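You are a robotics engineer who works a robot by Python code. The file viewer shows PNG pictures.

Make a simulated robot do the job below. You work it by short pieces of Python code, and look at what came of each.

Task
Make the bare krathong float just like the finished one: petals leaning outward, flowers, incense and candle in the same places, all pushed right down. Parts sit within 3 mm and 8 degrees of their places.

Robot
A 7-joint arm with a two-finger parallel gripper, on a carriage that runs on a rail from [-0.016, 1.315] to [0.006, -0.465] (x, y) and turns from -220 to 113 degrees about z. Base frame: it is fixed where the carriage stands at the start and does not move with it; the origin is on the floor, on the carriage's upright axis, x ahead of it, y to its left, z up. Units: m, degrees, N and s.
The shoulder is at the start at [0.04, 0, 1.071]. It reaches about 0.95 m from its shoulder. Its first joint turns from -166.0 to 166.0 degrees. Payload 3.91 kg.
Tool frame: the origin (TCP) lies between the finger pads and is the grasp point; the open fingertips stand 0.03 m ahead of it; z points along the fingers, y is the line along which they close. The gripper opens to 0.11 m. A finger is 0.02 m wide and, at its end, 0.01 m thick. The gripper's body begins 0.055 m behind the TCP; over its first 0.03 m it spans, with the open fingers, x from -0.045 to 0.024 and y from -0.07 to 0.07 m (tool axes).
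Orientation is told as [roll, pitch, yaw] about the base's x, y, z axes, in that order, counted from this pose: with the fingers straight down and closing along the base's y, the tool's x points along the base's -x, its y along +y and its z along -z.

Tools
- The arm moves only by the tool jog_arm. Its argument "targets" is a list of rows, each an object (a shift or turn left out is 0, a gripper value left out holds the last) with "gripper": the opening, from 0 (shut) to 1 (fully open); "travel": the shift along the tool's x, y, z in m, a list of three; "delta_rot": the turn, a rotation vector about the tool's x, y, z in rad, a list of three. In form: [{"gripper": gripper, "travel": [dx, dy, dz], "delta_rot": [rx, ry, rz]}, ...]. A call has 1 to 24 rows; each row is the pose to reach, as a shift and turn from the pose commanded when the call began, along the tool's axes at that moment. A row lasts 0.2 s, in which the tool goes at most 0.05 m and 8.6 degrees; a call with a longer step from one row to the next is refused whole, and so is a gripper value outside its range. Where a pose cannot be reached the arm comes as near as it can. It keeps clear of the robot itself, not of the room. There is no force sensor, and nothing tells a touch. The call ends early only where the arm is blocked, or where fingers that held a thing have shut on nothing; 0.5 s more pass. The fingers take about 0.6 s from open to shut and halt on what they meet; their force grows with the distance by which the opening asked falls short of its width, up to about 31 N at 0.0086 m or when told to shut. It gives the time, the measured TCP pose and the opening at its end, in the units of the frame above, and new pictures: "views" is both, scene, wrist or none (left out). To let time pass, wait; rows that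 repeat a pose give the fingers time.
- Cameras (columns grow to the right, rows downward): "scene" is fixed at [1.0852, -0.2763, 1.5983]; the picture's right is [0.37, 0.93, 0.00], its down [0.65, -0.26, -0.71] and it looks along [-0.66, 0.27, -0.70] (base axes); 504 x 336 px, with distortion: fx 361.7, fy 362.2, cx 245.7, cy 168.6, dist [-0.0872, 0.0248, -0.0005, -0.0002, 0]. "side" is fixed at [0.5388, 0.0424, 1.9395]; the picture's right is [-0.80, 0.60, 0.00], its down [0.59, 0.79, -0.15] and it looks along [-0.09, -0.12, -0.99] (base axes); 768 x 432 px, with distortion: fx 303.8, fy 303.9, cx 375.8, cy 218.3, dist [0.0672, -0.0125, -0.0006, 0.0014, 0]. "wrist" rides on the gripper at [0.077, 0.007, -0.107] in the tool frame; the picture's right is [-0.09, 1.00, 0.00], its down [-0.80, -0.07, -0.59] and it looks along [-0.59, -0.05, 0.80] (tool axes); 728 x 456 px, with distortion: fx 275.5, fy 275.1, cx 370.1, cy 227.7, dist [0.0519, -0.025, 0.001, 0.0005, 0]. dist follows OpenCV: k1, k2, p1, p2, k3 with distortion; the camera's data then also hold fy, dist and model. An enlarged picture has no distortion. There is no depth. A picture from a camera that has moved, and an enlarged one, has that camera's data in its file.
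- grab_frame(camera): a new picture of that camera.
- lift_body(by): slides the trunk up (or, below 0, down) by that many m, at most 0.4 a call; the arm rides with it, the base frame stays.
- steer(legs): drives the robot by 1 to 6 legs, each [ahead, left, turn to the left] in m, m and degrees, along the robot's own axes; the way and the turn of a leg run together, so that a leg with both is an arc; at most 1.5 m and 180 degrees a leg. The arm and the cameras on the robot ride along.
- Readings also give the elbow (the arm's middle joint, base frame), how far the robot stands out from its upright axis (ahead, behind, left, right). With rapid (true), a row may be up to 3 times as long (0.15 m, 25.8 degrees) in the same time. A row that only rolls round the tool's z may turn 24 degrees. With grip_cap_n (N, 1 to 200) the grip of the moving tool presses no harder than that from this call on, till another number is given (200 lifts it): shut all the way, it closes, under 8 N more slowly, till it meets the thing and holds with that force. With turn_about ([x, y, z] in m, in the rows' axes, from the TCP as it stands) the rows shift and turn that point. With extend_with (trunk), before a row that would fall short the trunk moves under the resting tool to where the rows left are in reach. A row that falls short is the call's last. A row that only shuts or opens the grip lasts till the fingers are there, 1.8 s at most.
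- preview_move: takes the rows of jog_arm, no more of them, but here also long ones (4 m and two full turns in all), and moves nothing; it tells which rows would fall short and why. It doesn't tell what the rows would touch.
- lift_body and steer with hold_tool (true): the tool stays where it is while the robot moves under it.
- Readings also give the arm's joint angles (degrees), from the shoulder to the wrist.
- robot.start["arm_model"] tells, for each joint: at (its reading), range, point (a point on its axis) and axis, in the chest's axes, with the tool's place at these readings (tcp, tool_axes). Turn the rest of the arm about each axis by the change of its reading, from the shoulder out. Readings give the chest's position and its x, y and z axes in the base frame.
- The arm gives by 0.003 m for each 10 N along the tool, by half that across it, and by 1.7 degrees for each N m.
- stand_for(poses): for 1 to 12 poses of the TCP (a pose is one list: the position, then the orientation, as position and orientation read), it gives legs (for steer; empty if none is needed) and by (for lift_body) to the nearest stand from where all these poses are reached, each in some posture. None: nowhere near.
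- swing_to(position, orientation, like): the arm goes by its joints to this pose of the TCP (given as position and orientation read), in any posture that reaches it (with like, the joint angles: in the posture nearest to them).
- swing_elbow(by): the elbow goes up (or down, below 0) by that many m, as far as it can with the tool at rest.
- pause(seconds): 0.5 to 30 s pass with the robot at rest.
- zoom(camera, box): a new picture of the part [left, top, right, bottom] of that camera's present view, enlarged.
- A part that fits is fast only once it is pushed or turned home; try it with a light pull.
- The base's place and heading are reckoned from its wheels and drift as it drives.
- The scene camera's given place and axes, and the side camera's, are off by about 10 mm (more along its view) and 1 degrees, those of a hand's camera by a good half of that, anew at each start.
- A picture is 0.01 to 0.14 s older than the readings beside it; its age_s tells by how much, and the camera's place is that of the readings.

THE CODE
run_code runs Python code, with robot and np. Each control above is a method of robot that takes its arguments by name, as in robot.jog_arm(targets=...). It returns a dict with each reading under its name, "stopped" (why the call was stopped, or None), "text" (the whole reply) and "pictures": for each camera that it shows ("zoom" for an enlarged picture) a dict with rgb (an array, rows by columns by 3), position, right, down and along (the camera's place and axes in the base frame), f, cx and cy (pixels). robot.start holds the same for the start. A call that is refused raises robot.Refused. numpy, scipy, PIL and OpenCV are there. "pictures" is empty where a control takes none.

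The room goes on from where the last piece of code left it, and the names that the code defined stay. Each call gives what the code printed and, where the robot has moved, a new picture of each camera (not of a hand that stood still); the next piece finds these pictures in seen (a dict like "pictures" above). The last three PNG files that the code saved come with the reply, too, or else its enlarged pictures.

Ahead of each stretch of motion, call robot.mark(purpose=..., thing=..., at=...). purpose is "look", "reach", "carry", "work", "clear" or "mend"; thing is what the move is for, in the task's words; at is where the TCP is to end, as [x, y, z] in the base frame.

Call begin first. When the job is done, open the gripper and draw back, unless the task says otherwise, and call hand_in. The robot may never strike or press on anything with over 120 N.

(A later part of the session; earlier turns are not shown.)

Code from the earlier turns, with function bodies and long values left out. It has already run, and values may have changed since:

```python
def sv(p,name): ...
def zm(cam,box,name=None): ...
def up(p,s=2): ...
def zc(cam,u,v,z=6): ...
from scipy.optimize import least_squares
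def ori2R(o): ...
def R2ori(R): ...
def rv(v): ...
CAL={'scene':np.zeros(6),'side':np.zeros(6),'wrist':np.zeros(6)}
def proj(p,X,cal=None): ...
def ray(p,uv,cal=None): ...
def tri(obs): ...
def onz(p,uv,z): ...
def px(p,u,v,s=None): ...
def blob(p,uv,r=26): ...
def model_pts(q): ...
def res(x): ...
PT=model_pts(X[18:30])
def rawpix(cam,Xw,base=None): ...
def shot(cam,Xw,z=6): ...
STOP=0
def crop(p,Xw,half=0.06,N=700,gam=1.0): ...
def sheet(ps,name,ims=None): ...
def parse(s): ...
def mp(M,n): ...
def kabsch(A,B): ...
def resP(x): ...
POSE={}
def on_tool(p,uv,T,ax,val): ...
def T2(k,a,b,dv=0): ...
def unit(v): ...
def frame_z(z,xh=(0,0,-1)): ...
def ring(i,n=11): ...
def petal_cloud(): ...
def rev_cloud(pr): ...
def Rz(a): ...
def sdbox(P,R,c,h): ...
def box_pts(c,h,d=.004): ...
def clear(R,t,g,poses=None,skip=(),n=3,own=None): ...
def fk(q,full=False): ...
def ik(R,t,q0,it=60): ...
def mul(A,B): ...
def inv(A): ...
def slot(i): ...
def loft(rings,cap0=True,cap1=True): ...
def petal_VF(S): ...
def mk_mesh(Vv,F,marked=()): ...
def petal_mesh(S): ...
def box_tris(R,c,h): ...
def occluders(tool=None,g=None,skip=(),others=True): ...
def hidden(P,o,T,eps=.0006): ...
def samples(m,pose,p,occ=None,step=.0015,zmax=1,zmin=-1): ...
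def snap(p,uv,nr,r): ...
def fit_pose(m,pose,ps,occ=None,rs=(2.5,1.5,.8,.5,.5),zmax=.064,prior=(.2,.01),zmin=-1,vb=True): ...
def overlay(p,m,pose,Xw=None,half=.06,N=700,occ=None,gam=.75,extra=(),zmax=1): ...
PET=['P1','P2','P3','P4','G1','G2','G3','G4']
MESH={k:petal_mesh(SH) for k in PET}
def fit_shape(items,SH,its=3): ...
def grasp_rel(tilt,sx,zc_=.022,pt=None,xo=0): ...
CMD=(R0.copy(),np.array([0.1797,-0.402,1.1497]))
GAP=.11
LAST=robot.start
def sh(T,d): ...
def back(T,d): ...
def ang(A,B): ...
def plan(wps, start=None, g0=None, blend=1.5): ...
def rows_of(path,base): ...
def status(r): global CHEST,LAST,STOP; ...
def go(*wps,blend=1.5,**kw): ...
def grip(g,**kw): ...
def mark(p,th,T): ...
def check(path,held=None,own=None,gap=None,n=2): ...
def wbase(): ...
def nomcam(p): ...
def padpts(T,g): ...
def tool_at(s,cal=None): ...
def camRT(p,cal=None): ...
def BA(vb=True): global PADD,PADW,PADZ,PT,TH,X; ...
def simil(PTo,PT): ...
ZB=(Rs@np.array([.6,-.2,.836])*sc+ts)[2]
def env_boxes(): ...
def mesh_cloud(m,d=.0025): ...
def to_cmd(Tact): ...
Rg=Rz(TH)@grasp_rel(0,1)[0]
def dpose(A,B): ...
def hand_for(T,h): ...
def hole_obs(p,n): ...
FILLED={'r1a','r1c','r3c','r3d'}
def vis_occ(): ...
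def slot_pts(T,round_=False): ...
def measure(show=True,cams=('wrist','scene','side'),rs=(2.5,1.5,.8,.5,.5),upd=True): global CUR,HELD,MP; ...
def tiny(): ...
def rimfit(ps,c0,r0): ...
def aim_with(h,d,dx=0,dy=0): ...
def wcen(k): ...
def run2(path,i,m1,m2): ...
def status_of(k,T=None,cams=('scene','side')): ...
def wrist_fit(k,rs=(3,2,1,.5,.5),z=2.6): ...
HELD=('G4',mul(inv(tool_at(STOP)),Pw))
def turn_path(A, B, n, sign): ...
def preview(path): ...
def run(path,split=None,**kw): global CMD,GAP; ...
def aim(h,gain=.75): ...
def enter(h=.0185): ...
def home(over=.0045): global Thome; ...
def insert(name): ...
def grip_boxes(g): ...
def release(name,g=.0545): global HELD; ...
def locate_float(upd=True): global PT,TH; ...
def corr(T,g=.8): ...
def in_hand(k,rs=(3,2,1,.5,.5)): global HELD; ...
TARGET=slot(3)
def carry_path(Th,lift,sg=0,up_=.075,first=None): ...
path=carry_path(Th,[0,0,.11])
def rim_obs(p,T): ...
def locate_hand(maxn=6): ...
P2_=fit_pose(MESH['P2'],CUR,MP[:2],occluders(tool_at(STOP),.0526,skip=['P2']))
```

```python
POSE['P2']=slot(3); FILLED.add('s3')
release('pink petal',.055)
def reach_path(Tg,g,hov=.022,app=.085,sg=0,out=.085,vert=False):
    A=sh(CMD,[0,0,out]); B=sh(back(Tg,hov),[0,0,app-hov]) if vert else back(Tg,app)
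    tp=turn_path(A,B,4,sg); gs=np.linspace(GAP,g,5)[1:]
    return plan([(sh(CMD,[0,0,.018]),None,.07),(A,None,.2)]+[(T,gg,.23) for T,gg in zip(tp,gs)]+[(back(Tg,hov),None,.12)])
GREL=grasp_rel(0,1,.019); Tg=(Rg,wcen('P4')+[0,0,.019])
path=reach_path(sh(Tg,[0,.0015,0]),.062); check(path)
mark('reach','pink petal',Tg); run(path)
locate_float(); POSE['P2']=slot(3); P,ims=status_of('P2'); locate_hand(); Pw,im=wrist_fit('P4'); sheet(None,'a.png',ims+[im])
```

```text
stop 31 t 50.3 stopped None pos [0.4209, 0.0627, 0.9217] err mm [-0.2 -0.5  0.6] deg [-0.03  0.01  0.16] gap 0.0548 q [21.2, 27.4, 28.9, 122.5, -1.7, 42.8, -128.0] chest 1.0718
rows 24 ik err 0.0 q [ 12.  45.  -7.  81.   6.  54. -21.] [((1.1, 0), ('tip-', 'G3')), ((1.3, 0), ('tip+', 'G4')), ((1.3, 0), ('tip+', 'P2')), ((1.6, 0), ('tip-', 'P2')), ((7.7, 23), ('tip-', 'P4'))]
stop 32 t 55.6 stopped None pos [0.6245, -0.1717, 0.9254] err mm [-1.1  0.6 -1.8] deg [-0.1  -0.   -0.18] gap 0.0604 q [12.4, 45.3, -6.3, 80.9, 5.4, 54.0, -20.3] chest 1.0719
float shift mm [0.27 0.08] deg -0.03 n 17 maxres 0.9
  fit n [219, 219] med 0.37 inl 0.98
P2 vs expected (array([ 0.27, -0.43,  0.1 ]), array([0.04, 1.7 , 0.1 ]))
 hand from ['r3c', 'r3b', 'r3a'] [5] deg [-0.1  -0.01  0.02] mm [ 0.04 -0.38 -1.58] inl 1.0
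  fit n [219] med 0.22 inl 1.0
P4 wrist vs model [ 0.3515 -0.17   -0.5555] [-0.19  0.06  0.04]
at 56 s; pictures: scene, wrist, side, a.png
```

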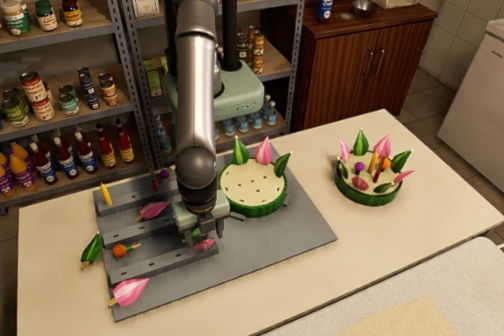

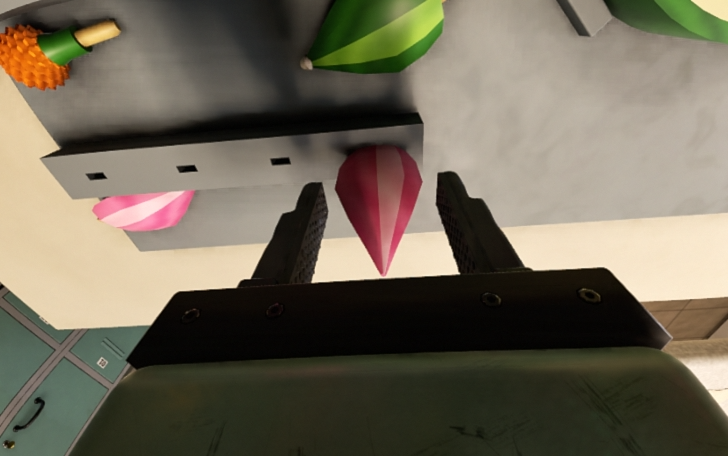

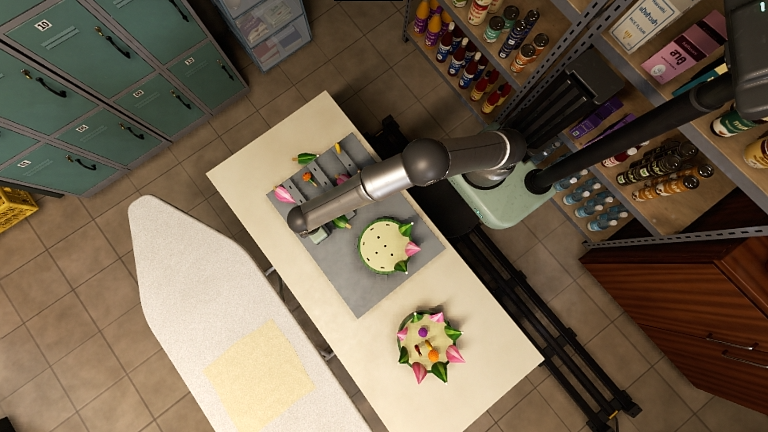

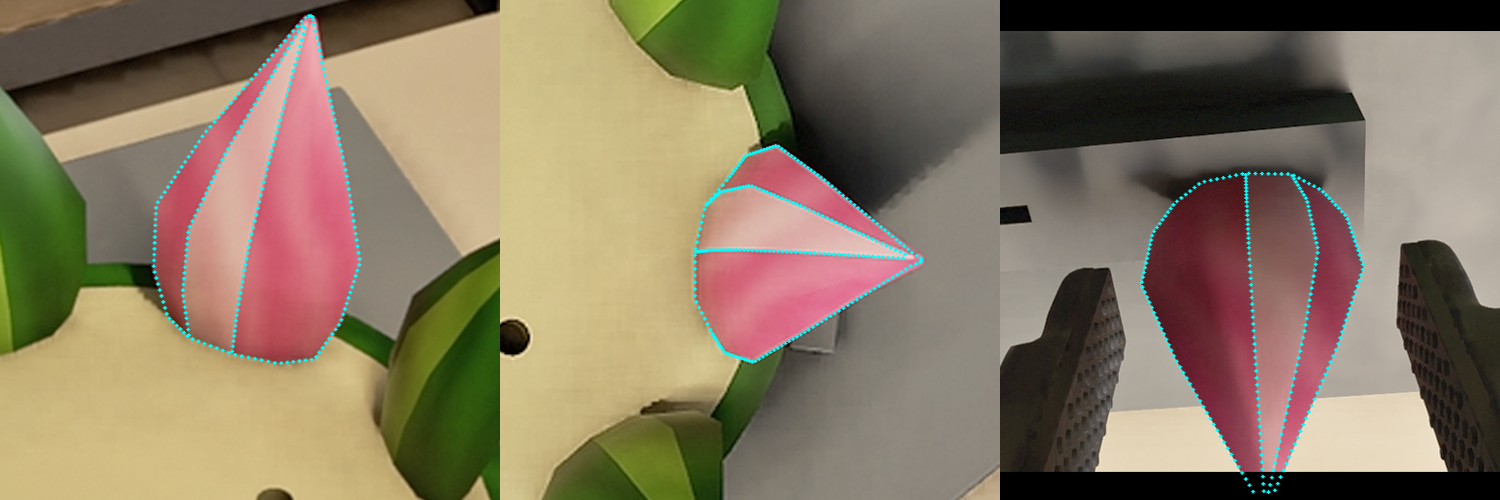

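```python
def take(Tg,g=.8):
    Tg2=corr(Tg,g); run(plan([(back(Tg2,.014),None,.06),(Tg2,None,.05)],blend=.8)+[(Tg2[0],Tg2[1],0.)])
take(Tg); im=in_hand('P4')
TARGET=slot(5); Th=hand_for(TARGET,.026)
path=carry_path(Th,[-.01,.01,.09],up_=.06,first=sh(CMD,[0,0,.03])); check(path,HELD,gap=.052); preview(path)
assert .049<LAST['finger_gap']<.052
mark('carry','pink petal',hand_for(TARGET,0)); run(path); FILLED.discard('r3d'); locate_hand(); measure()
```

```text
stop 33 t 57.7 stopped None pos [0.6257, -0.1741, 0.9076] err mm [ 0.1 -0.6  1.2] deg [ 0.    0.   -0.08] gap 0.0503 q [12.6, 47.2, -6.0, 80.8, 5.6, 52.3, -20.7] chest 1.0719
 hand from ['r3c', 'r3b', 'r3a'] [] deg [-0.02 -0.01 -0.13] mm [ 1.04 -0.9   0.45] inl 1.0
  fit n [208] med 0.22 inl 0.98
P4 wrist vs model [ 0.3599 -0.5958 -0.1578] [ 0.1  -0.15  0.09]
 in hand vs plan (array([-1.64,  0.08, -1.6 ]), array([0.29, 1.86, 0.19]))
rows 25 ik err 0.0 q [-25.  20. -36. 128.  17.  38. 112.] [((12.6, 24), ('tip-', 'G4')), ((19.1, 24), ('held', 'G4')), ((22.4, 0), ('tip+', 'rack3')), ((22.4, 0), ('tip-', 'rack3')), ((25.8, 24), ('fin-', 'G4'))]
every row is in reach
stop 34 t 59.2 stopped None pos [0.6158, -0.1604, 0.9925] err mm [3.3 1.6 0.1] deg [-0.09 -0.06 -0.08] gap 0.0503 q [11.1, 38.7, -7.1, 81.7, 5.1, 59.7, -17.1] chest 1.0716
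stop 35 t 63.5 stopped None pos [0.4169, -0.0484, 0.9483] err mm [-1.2  0.6  1.2] deg [0.27 0.18 0.03] gap 0.0503 q [-23.6, 19.9, -34.3, 127.6, 16.2, 38.4, 112.4] chest 1.0716
 hand from ['s6', 'hp'] [16, 47] deg [0.07 0.17 0.09] mm [-0.51 -0.36  1.14] inl 0.99
  fit n [248, 129, 149] med 0.69 inl 0.91
 in-hand change (array([ 0.64,  0.02, -0.  ]), array([-0.02, -1.53, -0.22]))
 base vs target (array([ 1.32, -0.25, 27.13]), array([-0.19, -1.61, -0.13])) tip [ 1.94 -0.32  5.14]
at 64 s; pictures: scene, wrist, side, a.png
```

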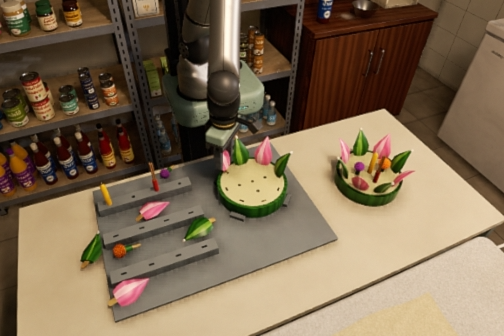

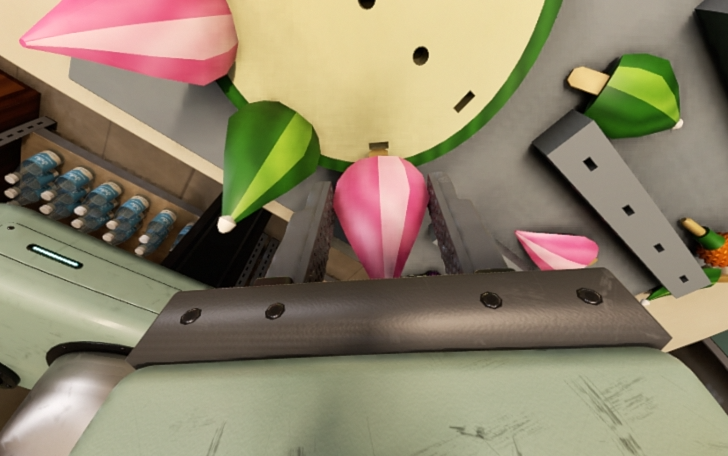

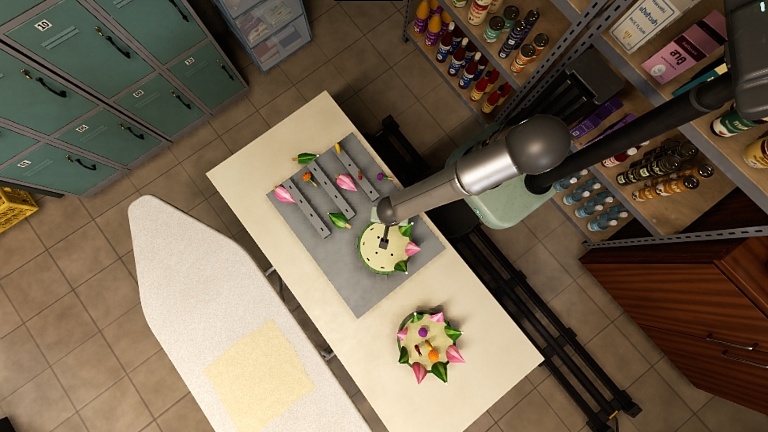

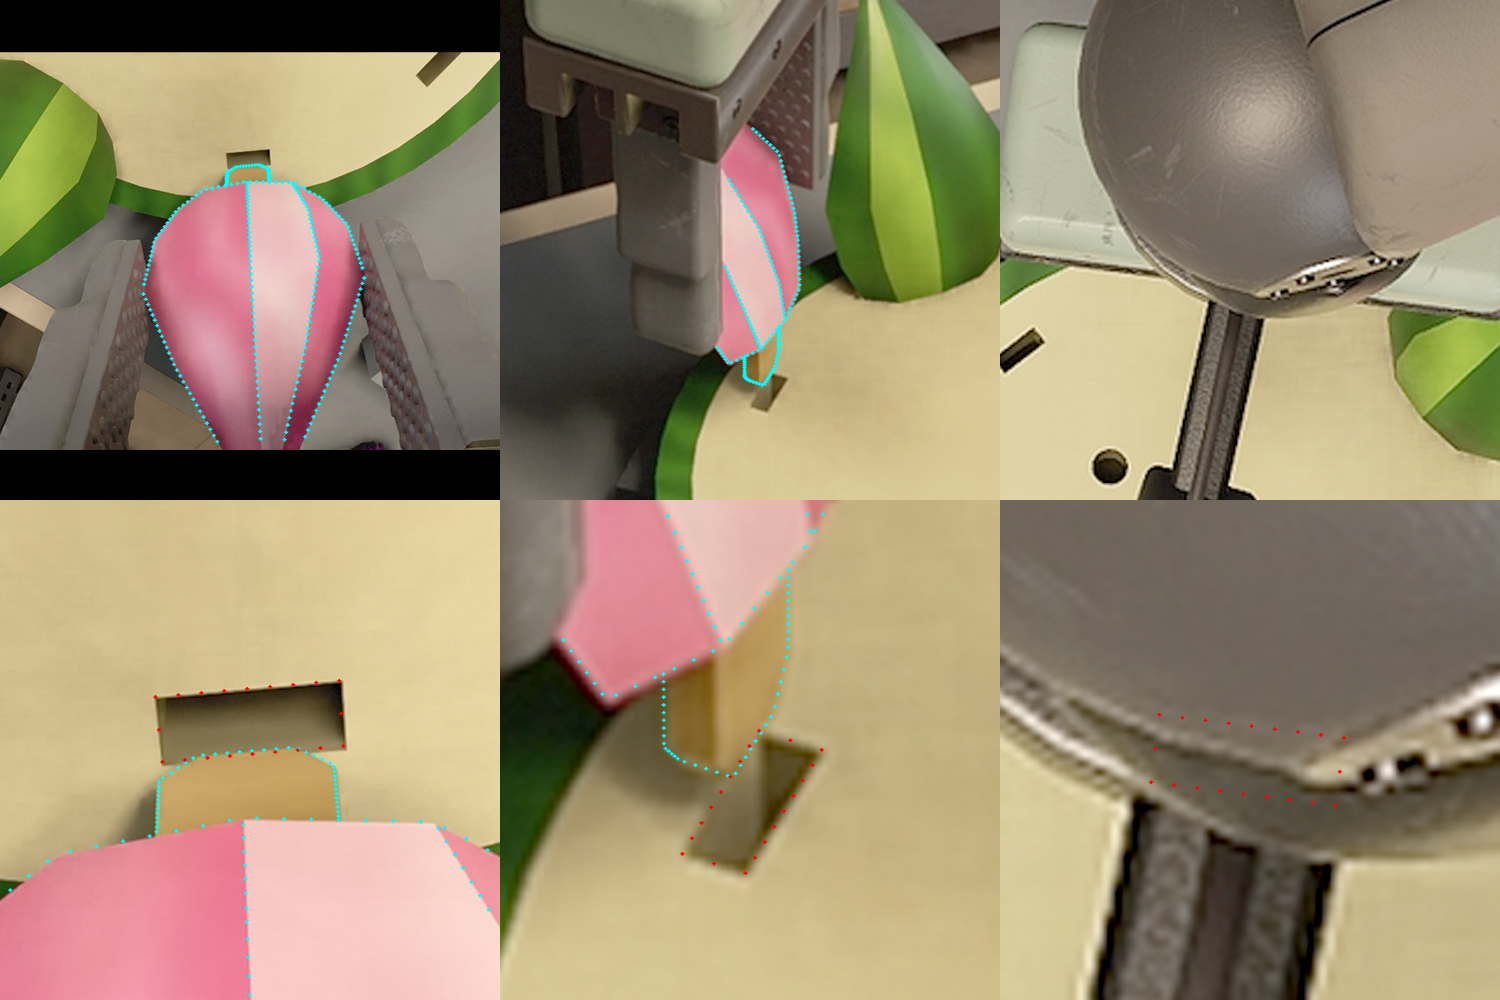

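```python
insert('pink petal')
```

```text
stop 36 t 64.4 stopped None pos [0.4179, -0.0513, 0.9399] err mm [-0.  -2.   1.6] deg [ 0.04  0.25 -0.09] gap 0.0503 q [-21.8, 20.4, -33.1, 128.4, 18.5, 36.2, 109.8] chest 1.0716
 hand from ['s6', 'hp'] [15, 34] deg [-0.16  0.11  0.  ] mm [ 0.36 -1.81  2.53] inl 0.95
  fit n [238, 121, 134] med 0.58 inl 0.95
 in-hand change (array([-0.18, -0.01,  0.18]), array([-0.02,  0.12,  0.03]))
 base vs target (array([ 0.64,  1.77, 20.05]), array([ 0.19, -0.01, -0.06])) tip [ 0.64  1.84 -1.95]
stop 37 t 65.5 stopped None pos [0.4188, -0.0481, 0.9216] err mm [ 1.4 -0.1  7.9] deg [-0.16  0.05 -0.15] gap 0.0503 q [-20.1, 23.0, -31.1, 129.2, 21.3, 33.1, 107.5] chest 1.0721
 hand from ['s6', 'hp'] [8, 39] deg [-0.3  -0.03 -0.29] mm [-0.42 -1.22  6.99] inl 0.93
  fit n [209, 111, 110] med 0.52 inl 0.89
 in-hand change (array([ 0.  ,  0.04, -0.37]), array([0.08, 1.08, 0.01]))
 base vs target (array([ 0.23, -0.44, -0.41]), array([ 0.28,  1.08, -0.28])) tip [ -0.19  -0.33 -22.41]
at 66 s; pictures: scene, wrist, side, a.png
```

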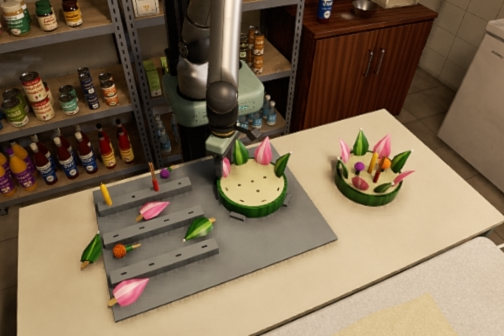

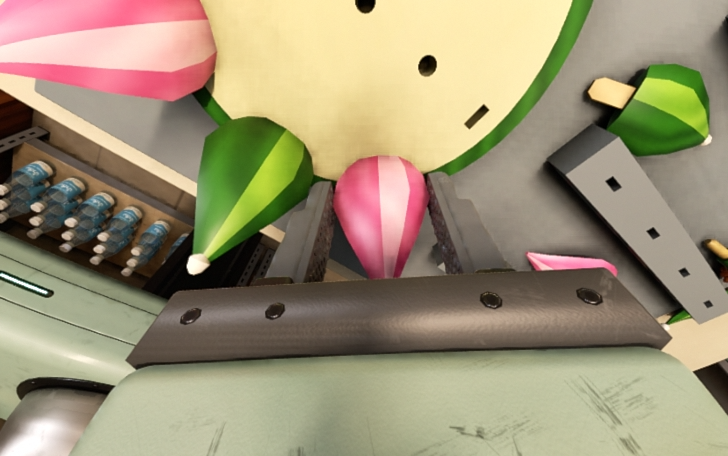

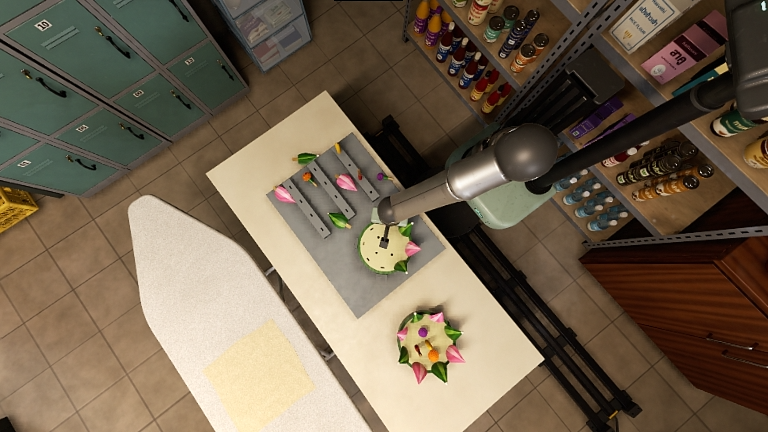

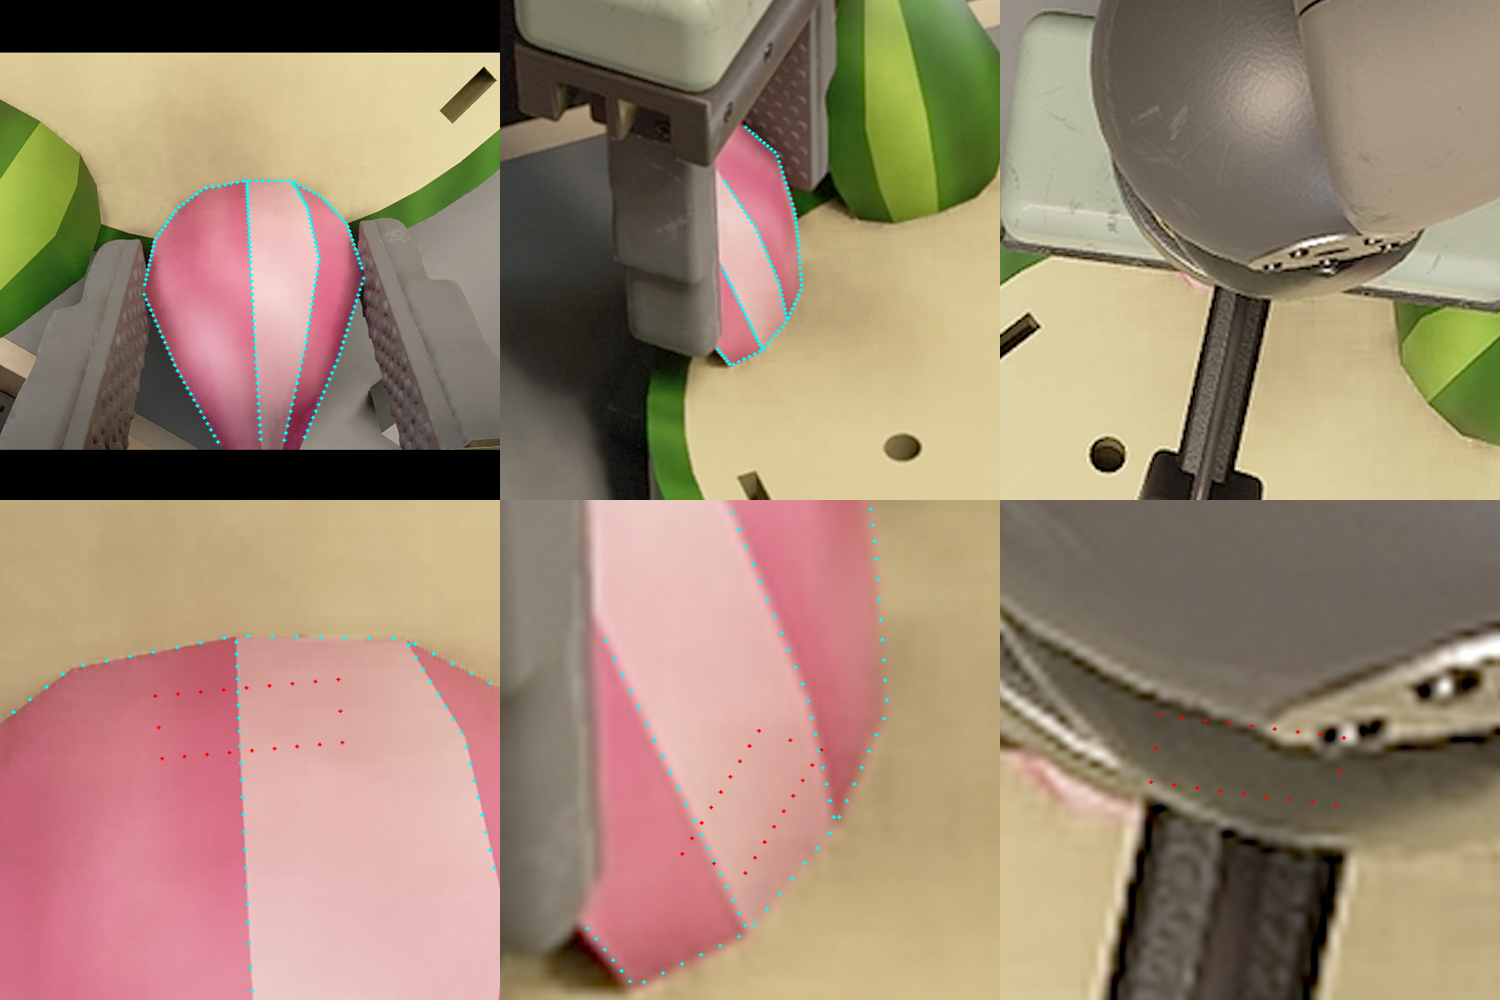

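```python
POSE['P4']=slot(5); FILLED.add('s5')
release('pink petal',.055)
def tab_grasp(k,zs,h=.0012,d=.0145,sx=1):
    R,t=POSE[k]; a=unit([-R[0,2],-R[1,2],0]); x=a*sx; z=np.array([0,0,-1.]); p=t+a*d
    return np.array([x,np.cross(z,x),z]).T,np.array([p[0],p[1],zs+h+.03])
Tg=tab_grasp('G2',ZB); print(clear(*Tg,.026,n=5))
path=reach_path(Tg,.026,hov=.018,app=.10); check(path); preview(path)
mark('reach','green petal',Tg); run(path)
locate_float(); POSE['P4']=slot(5); P,ims=status_of('P4'); locate_hand(); Pw,im=wrist_fit('G2'); sheet(None,'a.png',ims+[im])
```

```text
stop 38 t 66.2 stopped None pos [0.4168, -0.0476, 0.9178] err mm [-0.6  0.4 -1.9] deg [-0.16  0.19 -0.05] gap 0.0543 q [-20.2, 23.0, -31.1, 129.3, 21.2, 33.1, 107.5] chest 1.0711
[(0.2, 'tip-', 'rack2'), (0.9, 'tip+', 'board'), (0.9, 'tip-', 'board'), (2.4, 'tip-', 'G2'), (2.9, 'fin-', 'rack2')]
rows 17 ik err 0.0 q [  1.  39. -17. 105.  17.  39.  38.] [((0.2, 0), ('tip+', 'P4')), ((0.2, 0), ('tip-', 'G4')), ((0.2, 16), ('tip-', 'rack2')), ((2.7, 0), ('tip-', 'P4')), ((5.0, 16), ('tip-', 'G2'))]
every row is in reach
stop 39 t 70.0 stopped None pos [0.5359, -0.1251, 0.8822] err mm [1.3 0.8 0.1] deg [-0.08  0.18  0.12] gap 0.0256 q [1.7, 38.8, -16.3, 104.7, 16.0, 38.9, 38.7] chest 1.0713
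float shift mm [-0.14  0.89] deg -0.68 n 15 maxres 1.1
  fit n [219] med 0.37 inl 0.99
P4 vs expected (array([-0.17,  0.52,  1.47]), array([0.07, 0.42, 0.56]))
 hand from ['r1d'] [31, 27] deg [-0.09  0.05  0.  ] mm [ 1.21 -1.49  0.04] inl 1.0
  fit n [172] med 0.75 inl 0.95
G2 wrist vs model [ 0.7217 -1.3691 -2.0303] [ 0.61 -1.73  0.27]
at 70 s; pictures: scene, wrist, side, a.png
```

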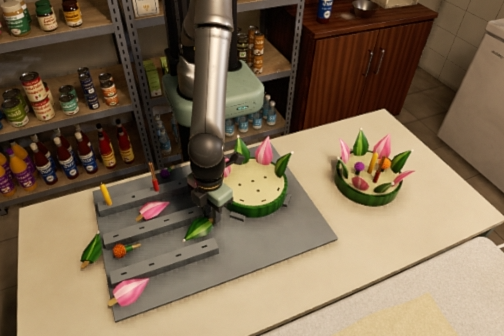

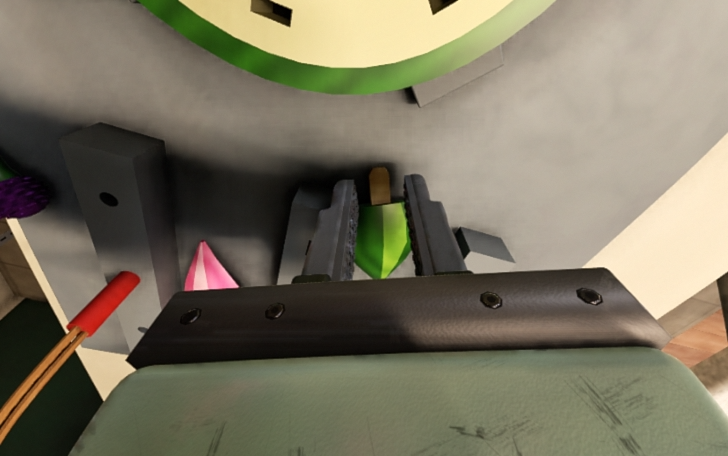

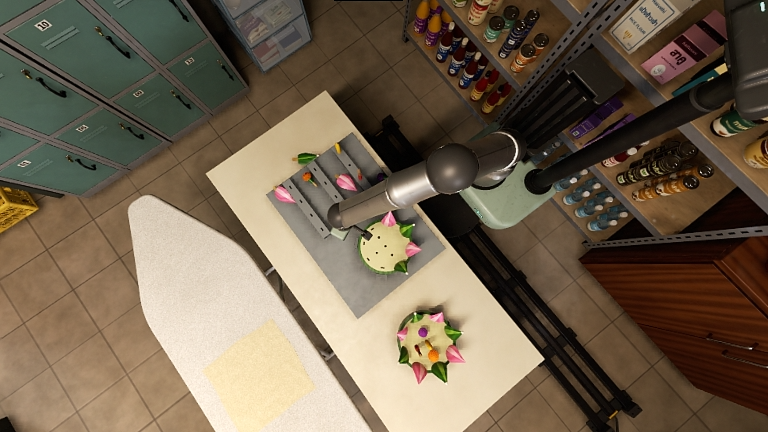

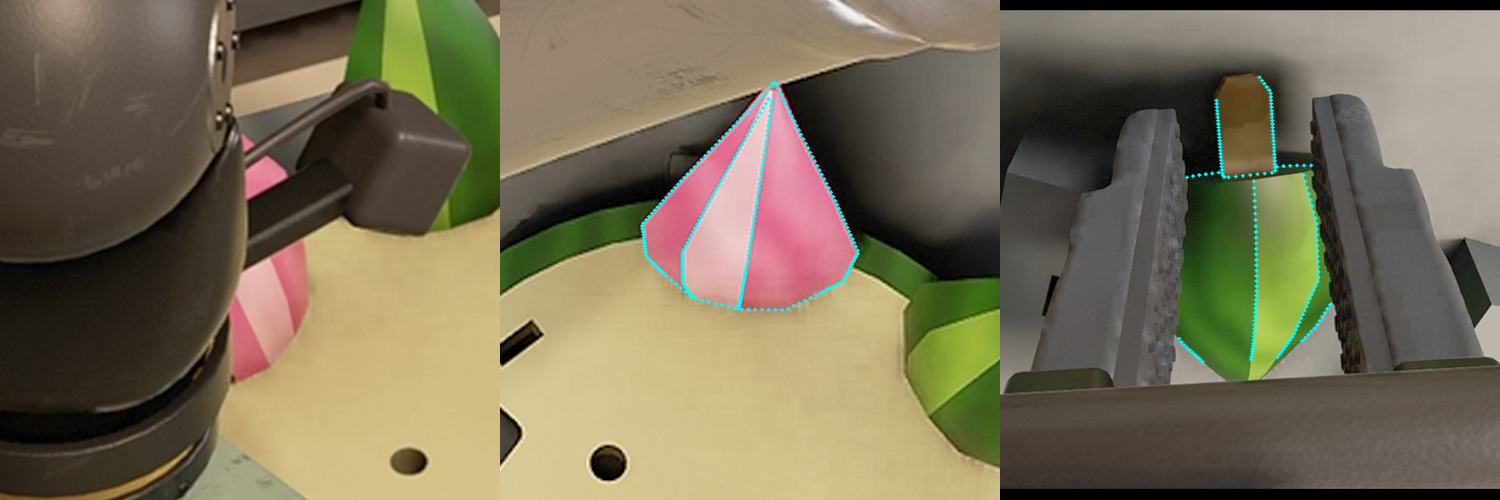

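```python
Tg2=corr(sh(Tg,[.0008,.0008,0]))
run(plan([(back(Tg2,.012),.021,.05),(Tg2,None,.04)],blend=.8)+[(Tg2[0],Tg2[1],0.)])
def multi_fit(k,T=None,rs=(3,2,1,.5,.5),name='a.png',cams=('wrist','scene','side')):
    T=T or POSE[k]; c=T[1]+T[0]@[.008,0,.02]; ps=[shot(cm,c,2.6 if cm=='wrist' else 6) for cm in cams]
    occ=np.vstack([occluders(tool_at(STOP),LAST['finger_gap']+.002,skip=[k]),arm_tris()])
    P=fit_pose(MESH[k],T,ps,occ,rs=rs,zmax=.064 if k in PET else 1); print(k,'vs expected (world mm)',(P[1]-T[1])*1000,dpose(P,T)[1],'y',P[0][:,1],'z',P[0][:,2])
    sheet(None,name,[overlay(p,MESH[k],P,c,.06,500,occ,.6) for p in ps]); return P
def arm_tris():
    _,_,ps,_=fk(np.array(LAST['joint angles']),True); T=[]
    for a,b,r in ((ps[1],ps[3],.06),(ps[3],ps[4],.055),(ps[4],ps[5],.045)):
        T.append(box_tris(frame_z(b-a),(a+b)/2,np.array([r,r,np.linalg.norm(b-a)/2+r*.8])))
    return np.vstack(T)
locate_hand(); P=multi_fit('G2')
```

```text
stop 40 t 71.4 stopped None pos [0.5358, -0.1234, 0.8654] err mm [1.3 0.5 1.3] deg [-0.04  0.09  0.02] gap 0.0109 q [1.8, 40.5, -15.6, 104.9, 16.7, 37.0, 38.5] chest 1.0713
 hand from ['s6', 'r1d'] [32, 26] deg [-0.1   0.11 -0.06] mm [ 1.16 -0.75  1.39] inl 0.99
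  fit n [58, 214] med 0.55 inl 0.94
G2 vs expected (world mm) [ 1.1117 -0.0063  0.09  ] [ 0.42 -0.45  6.22] y [ 0.924   0.3751 -0.0745] z [ 0.3765 -0.8579  0.3497]
at 71 s; pictures: scene, wrist, side, a.png
```

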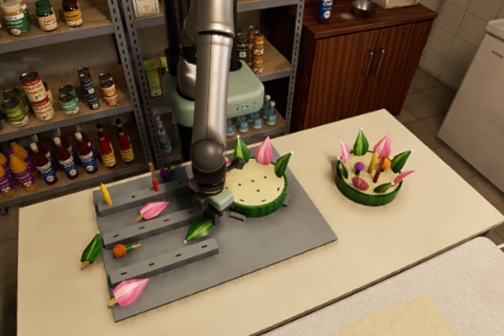

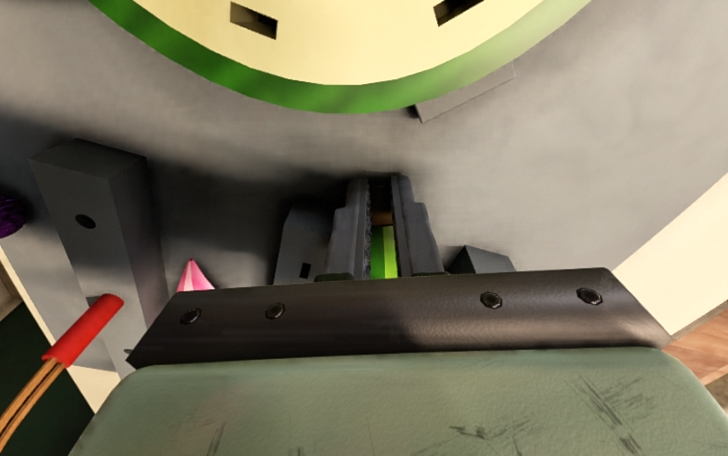

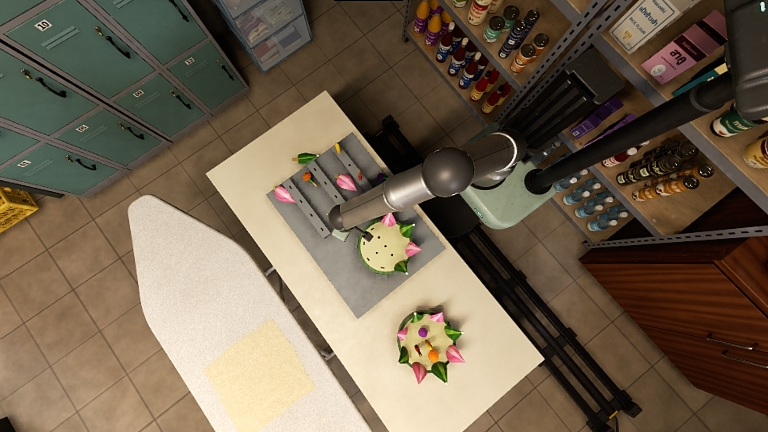

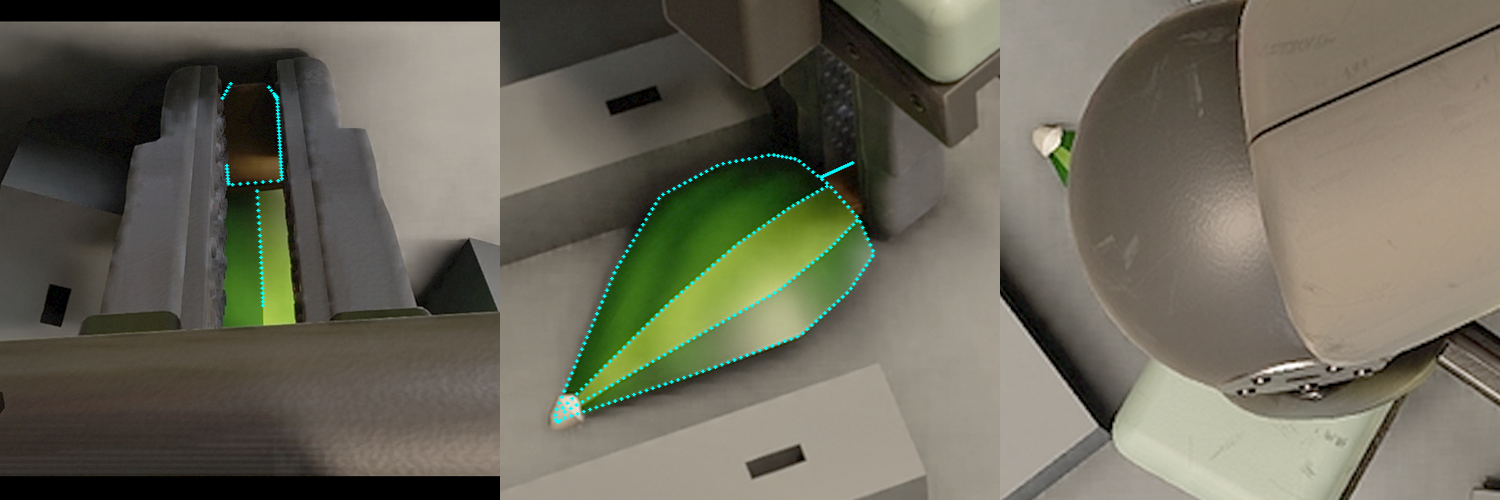

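```python
HELD=('G2',mul(inv(tool_at(STOP)),P))
def lying(xy,yaw,zs=None,el=21.2,h=.0081):
    return Rz(np.radians(yaw))@rv([0,np.radians(90-el),0]),np.array([xy[0],xy[1],(ZB if zs is None else zs)+h])
Ls=lying((.64,-.04),-62); Ts=mul(Ls,inv(HELD[1])); print(R2ori(Ts[0]),Ts[1],clear(*Ts,.02,skip=['G2']))
GREL=grasp_rel(35,1,.024,xo=-.002); print(clear(*mul(Ls,GREL),.062,skip=['G2']),clear(*mul(slot(0),GREL),.055,skip=['G2']))
def move_path(Ts,h=.04,sg=0):
    A=sh(CMD,[0,0,h]);B=sh(Ts,[0,0,h])
    return plan([(A,None,.1)]+[(T,None,.2) for T in turn_path(A,B,4,sg)]+[(sh(Ts,[0,0,.008]),None,.1),(Ts,None,.03)])
path=move_path(Ts); check(path,HELD,gap=.012)
```

```text
[  4.1049  -0.8608 -60.0869] [ 0.6308 -0.0268  0.8643] [(-0.4, 'tip-', 'board'), (1.7, 'tip+', 'board'), (12.8, 'tip-', 'table')]
[(1.8, 'tip+', 'board'), (1.8, 'tip-', 'board'), (15.0, 'tip+', 'table')] [(16.3, 'tip+', 'float'), (16.3, 'tip-', 'float'), (21.5, 'cam', 'G4')]
rows 10 ik err 0.0 q [ -6.  47. -13.  90.  17.  41.  45.] [((-0.1, 9), ('tip-', 'board')), ((1.5, 9), ('tip+', 'board')), ((5.2, 0), ('tip-', 'rack2')), ((10.0, 0), ('fin-', 'rack2')), ((13.1, 9), ('tip-', 'table'))]
at 71 s; pictures: none, as the robot has not moved
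```

```python
Ts=sh(Ts,[0,0,.0005]); path=move_path(Ts)
mark('carry','green petal',Ts); run(path+[(Ts[0],Ts[1],.03)]); HELD=None; POSE['G2']=Ls
Tg=mul(Ls,GREL)
path=plan([(sh(CMD,[0,0,.018]),.055,.1),(back(Tg,.024),.064,.15)]); check(path)
mark('reach','green petal',Tg); run(path); locate_hand(); P=multi_fit('G2')
```

```text
stop 41 t 73.9 stopped None pos [0.6326, -0.0278, 0.8646] err mm [ 1.8 -1.  -0.2] deg [ 0.24 -0.09 -0.11] gap 0.0299 q [-5.4, 47.5, -12.8, 89.6, 17.0, 40.8, 44.6] chest 1.0713
rows 7 ik err 0.0 q [14. 67. -3. 49. 26. 89. 39.] [((4.8, 0), ('tip-', 'G2')), ((5.6, 0), ('tip-', 'board')), ((6.4, 0), ('tip+', 'G2')), ((9.1, 0), ('tip+', 'board'))]
stop 42 t 75.9 stopped None pos [0.6663, -0.0887, 0.8858] err mm [ 1.  -1.2  0.4] deg [-0.05 -0.12  0.04] gap 0.0649 q [14.4, 67.5, -2.8, 48.8, 26.1, 89.1, 39.4] chest 1.0713
 hand from ['s7', 'r2d', 's6', 'r2c'] [69] deg [0.14 0.04 0.03] mm [ 0.69 -2.8   0.03] inl 0.95
  fit n [277, 110, 283] med 0.68 inl 0.91
G2 vs expected (world mm) [ 2.8031 -3.1811  0.295 ] [0.4  0.45 0.  ] y [0.8859 0.4638 0.0025] z [ 0.4329 -0.8289  0.3543]
at 76 s; pictures: scene, wrist, side, a.png
```

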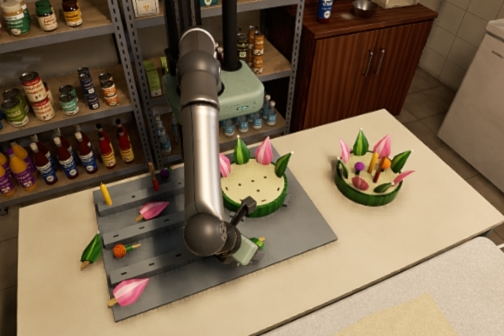

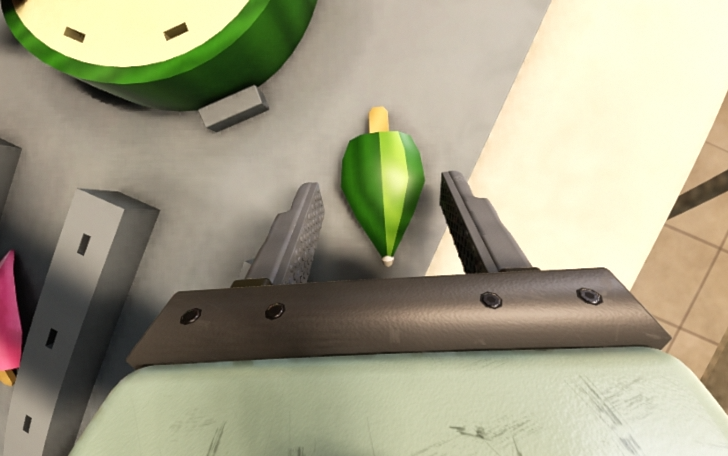

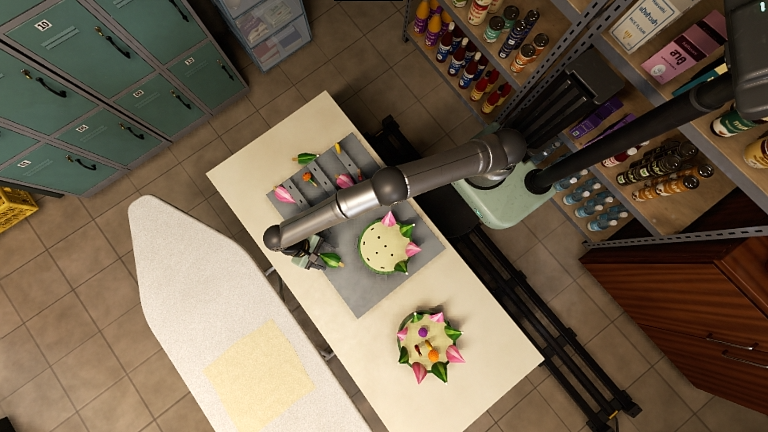

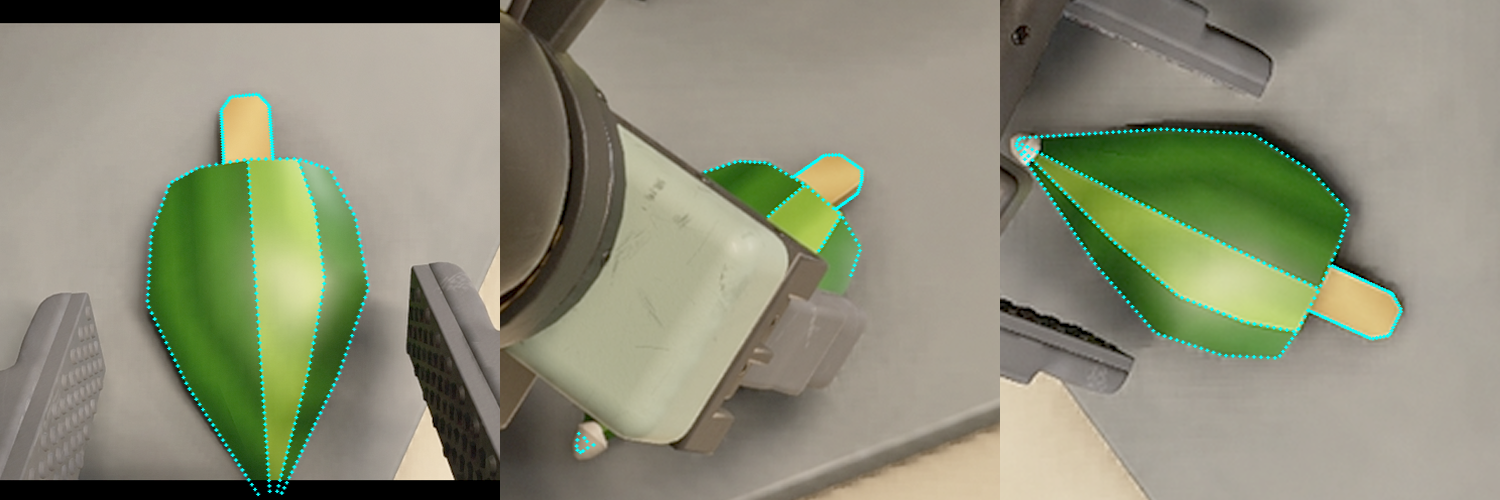

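```python
POSE['G2']=P; Tg=mul(P,GREL); take(Tg); im=in_hand('G2'); sheet(None,'a.png',[im])
def qpath(path,q=None):
    q=np.array(LAST['joint angles']) if q is None else q; Q=[q]
    for R,t,g in path: q,e=ik(R,t,q); Q.append(q)
    return np.array(Q)
TARGET=slot(0); Th=hand_for(TARGET,.026)
path=carry_path(Th,[0,0,.08],up_=.05); check(path,HELD,gap=.052); preview(path); print(qpath(path).round(0))
```

```text
stop 43 t 77.7 stopped None pos [0.6619, -0.0771, 0.8659] err mm [ 0.9 -0.1  0.5] deg [ 0.03 -0.38 -0.07] gap 0.0504 q [13.9, 67.8, -2.3, 51.9, 26.8, 85.6, 38.8] chest 1.0713
 hand from ['s7', 'r2d', 's6'] [40] deg [ 0.05 -0.14  0.04] mm [ 0.63 -1.35 -1.57] inl 0.96
  fit n [269] med 0.33 inl 0.99
G2 wrist vs model [ 0.2709  0.4283 -0.1944] [ 0.23 -0.06  1.31]
 in hand vs plan (array([-1.15, -0.07,  0.96]), array([ 0.22, -0.05,  1.16]))
rows 19 ik err 0.0 q [-10.  23.  -9. 129.  -9.  -6.  13.] [((5.7, 0), ('tip-', 'board')), ((5.8, 0), ('tip+', 'board')), ((18.9, 0), ('tip-', 'table')), ((19.0, 0), ('tip+', 'table')), ((38.3, 18), ('cam', 'G4'))]
every row is in reach
[[ 14.  68.  -2.  52.  27.  86.  39.]
 [ 14.  67.  -2.  52.  27.  86.  39.]
 [ 14.  66.  -2.  52.  27.  87.  39.]
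 [ 14.  64.  -2.  52.  27.  89.  40.]
 [ 13.  61.  -3.  53.  26.  90.  40.]
 [ 11.  57.  -4.  59.  23.  86.  37.]
 [  8.  52.  -5.  66.  19.  80.  34.]
 [  5.  48.  -6.  72.  15.  74.  31.]
 [  3.  43.  -7.  79.  12.  67.  28.]
 [ -0.  39.  -7.  86.   8.  59.  26.]
 [ -3.  35.  -8.  93.   5.  51.  24.]
 [ -5.  31.  -8. 100.   2.  43.  22.]
 [ -6.  27.  -8. 106.  -1.  34.  20.]
 [ -8.  23.  -8. 113.  -4.  25.  19.]
 [ -9.  20.  -8. 119.  -6.  16.  16.]
 [ -9.  17.  -7. 124.  -8.   7.  14.]
 [ -9.  18.  -8. 128.  -9.   0.  13.]
 [-10.  20.  -8. 128.  -9.  -3.  13.]
 [-10.  22.  -9. 129.  -9.  -5.  13.]
 [-10.  23.  -9. 129.  -9.  -6.  13.]]
at 78 s; pictures: scene, wrist, side, a.png
```

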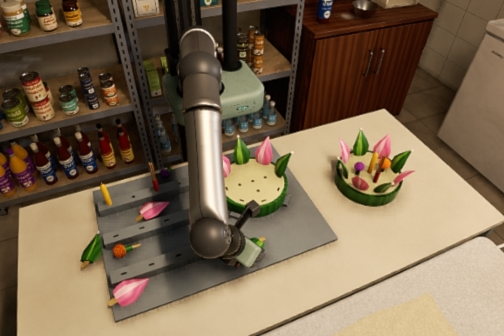

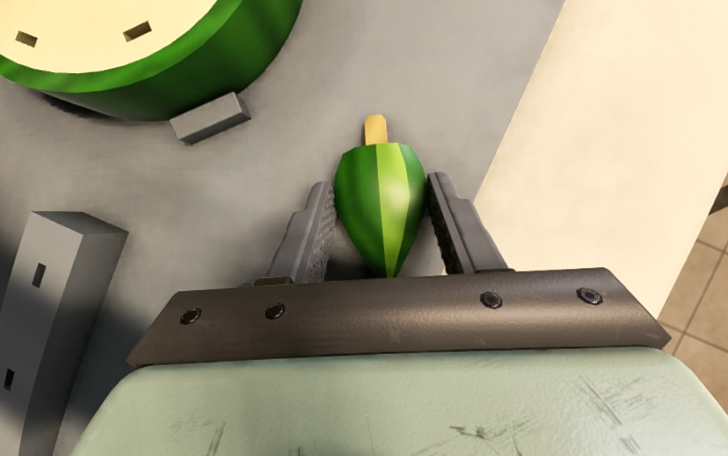

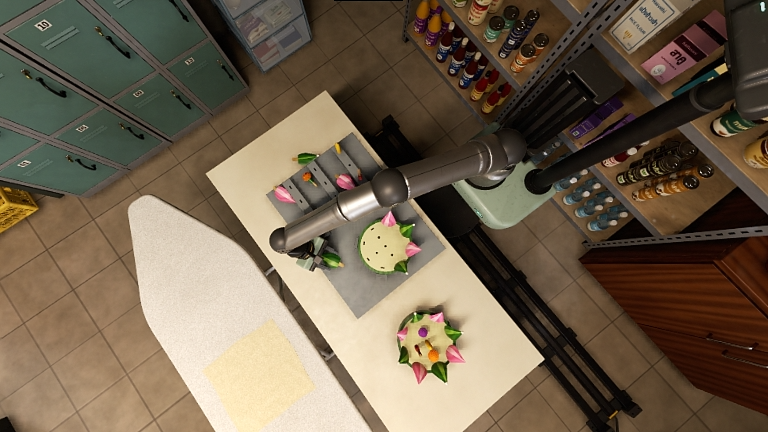

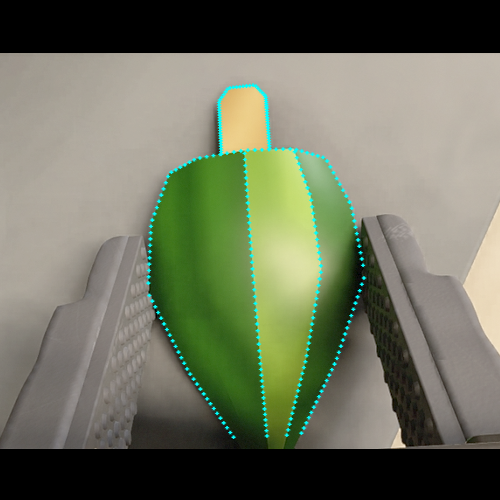

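```python
mark('carry','green petal',hand_for(TARGET,0)); run(path); locate_hand(); measure()
```

```text
stop 44 t 81.9 stopped None pos [0.5422, 0.0094, 0.9432] err mm [-1.  -1.5 -0.6] deg [-0.11 -0.14  0.04] gap 0.0504 q [-10.4, 22.5, -9.4, 129.0, -9.4, -6.3, 13.5] chest 1.0713
 hand from ['hi', 's1', 's7'] [55, 46] deg [-0.08 -0.14  0.06] mm [-0.12 -1.56  0.24] inl 0.99
  fit n [272, 98, 246, 166] med 0.55 inl 0.95
 in-hand change (array([ 0.14, -0.01, -0.05]), array([-0.09, -0.05, -0.13]))
 base vs target (array([ 0.13, -1.63, 26.21]), array([-0.18, -0.19, -0.07])) tip [ 0.21 -1.7   4.21]
at 82 s; pictures: scene, wrist, side, a.png
```

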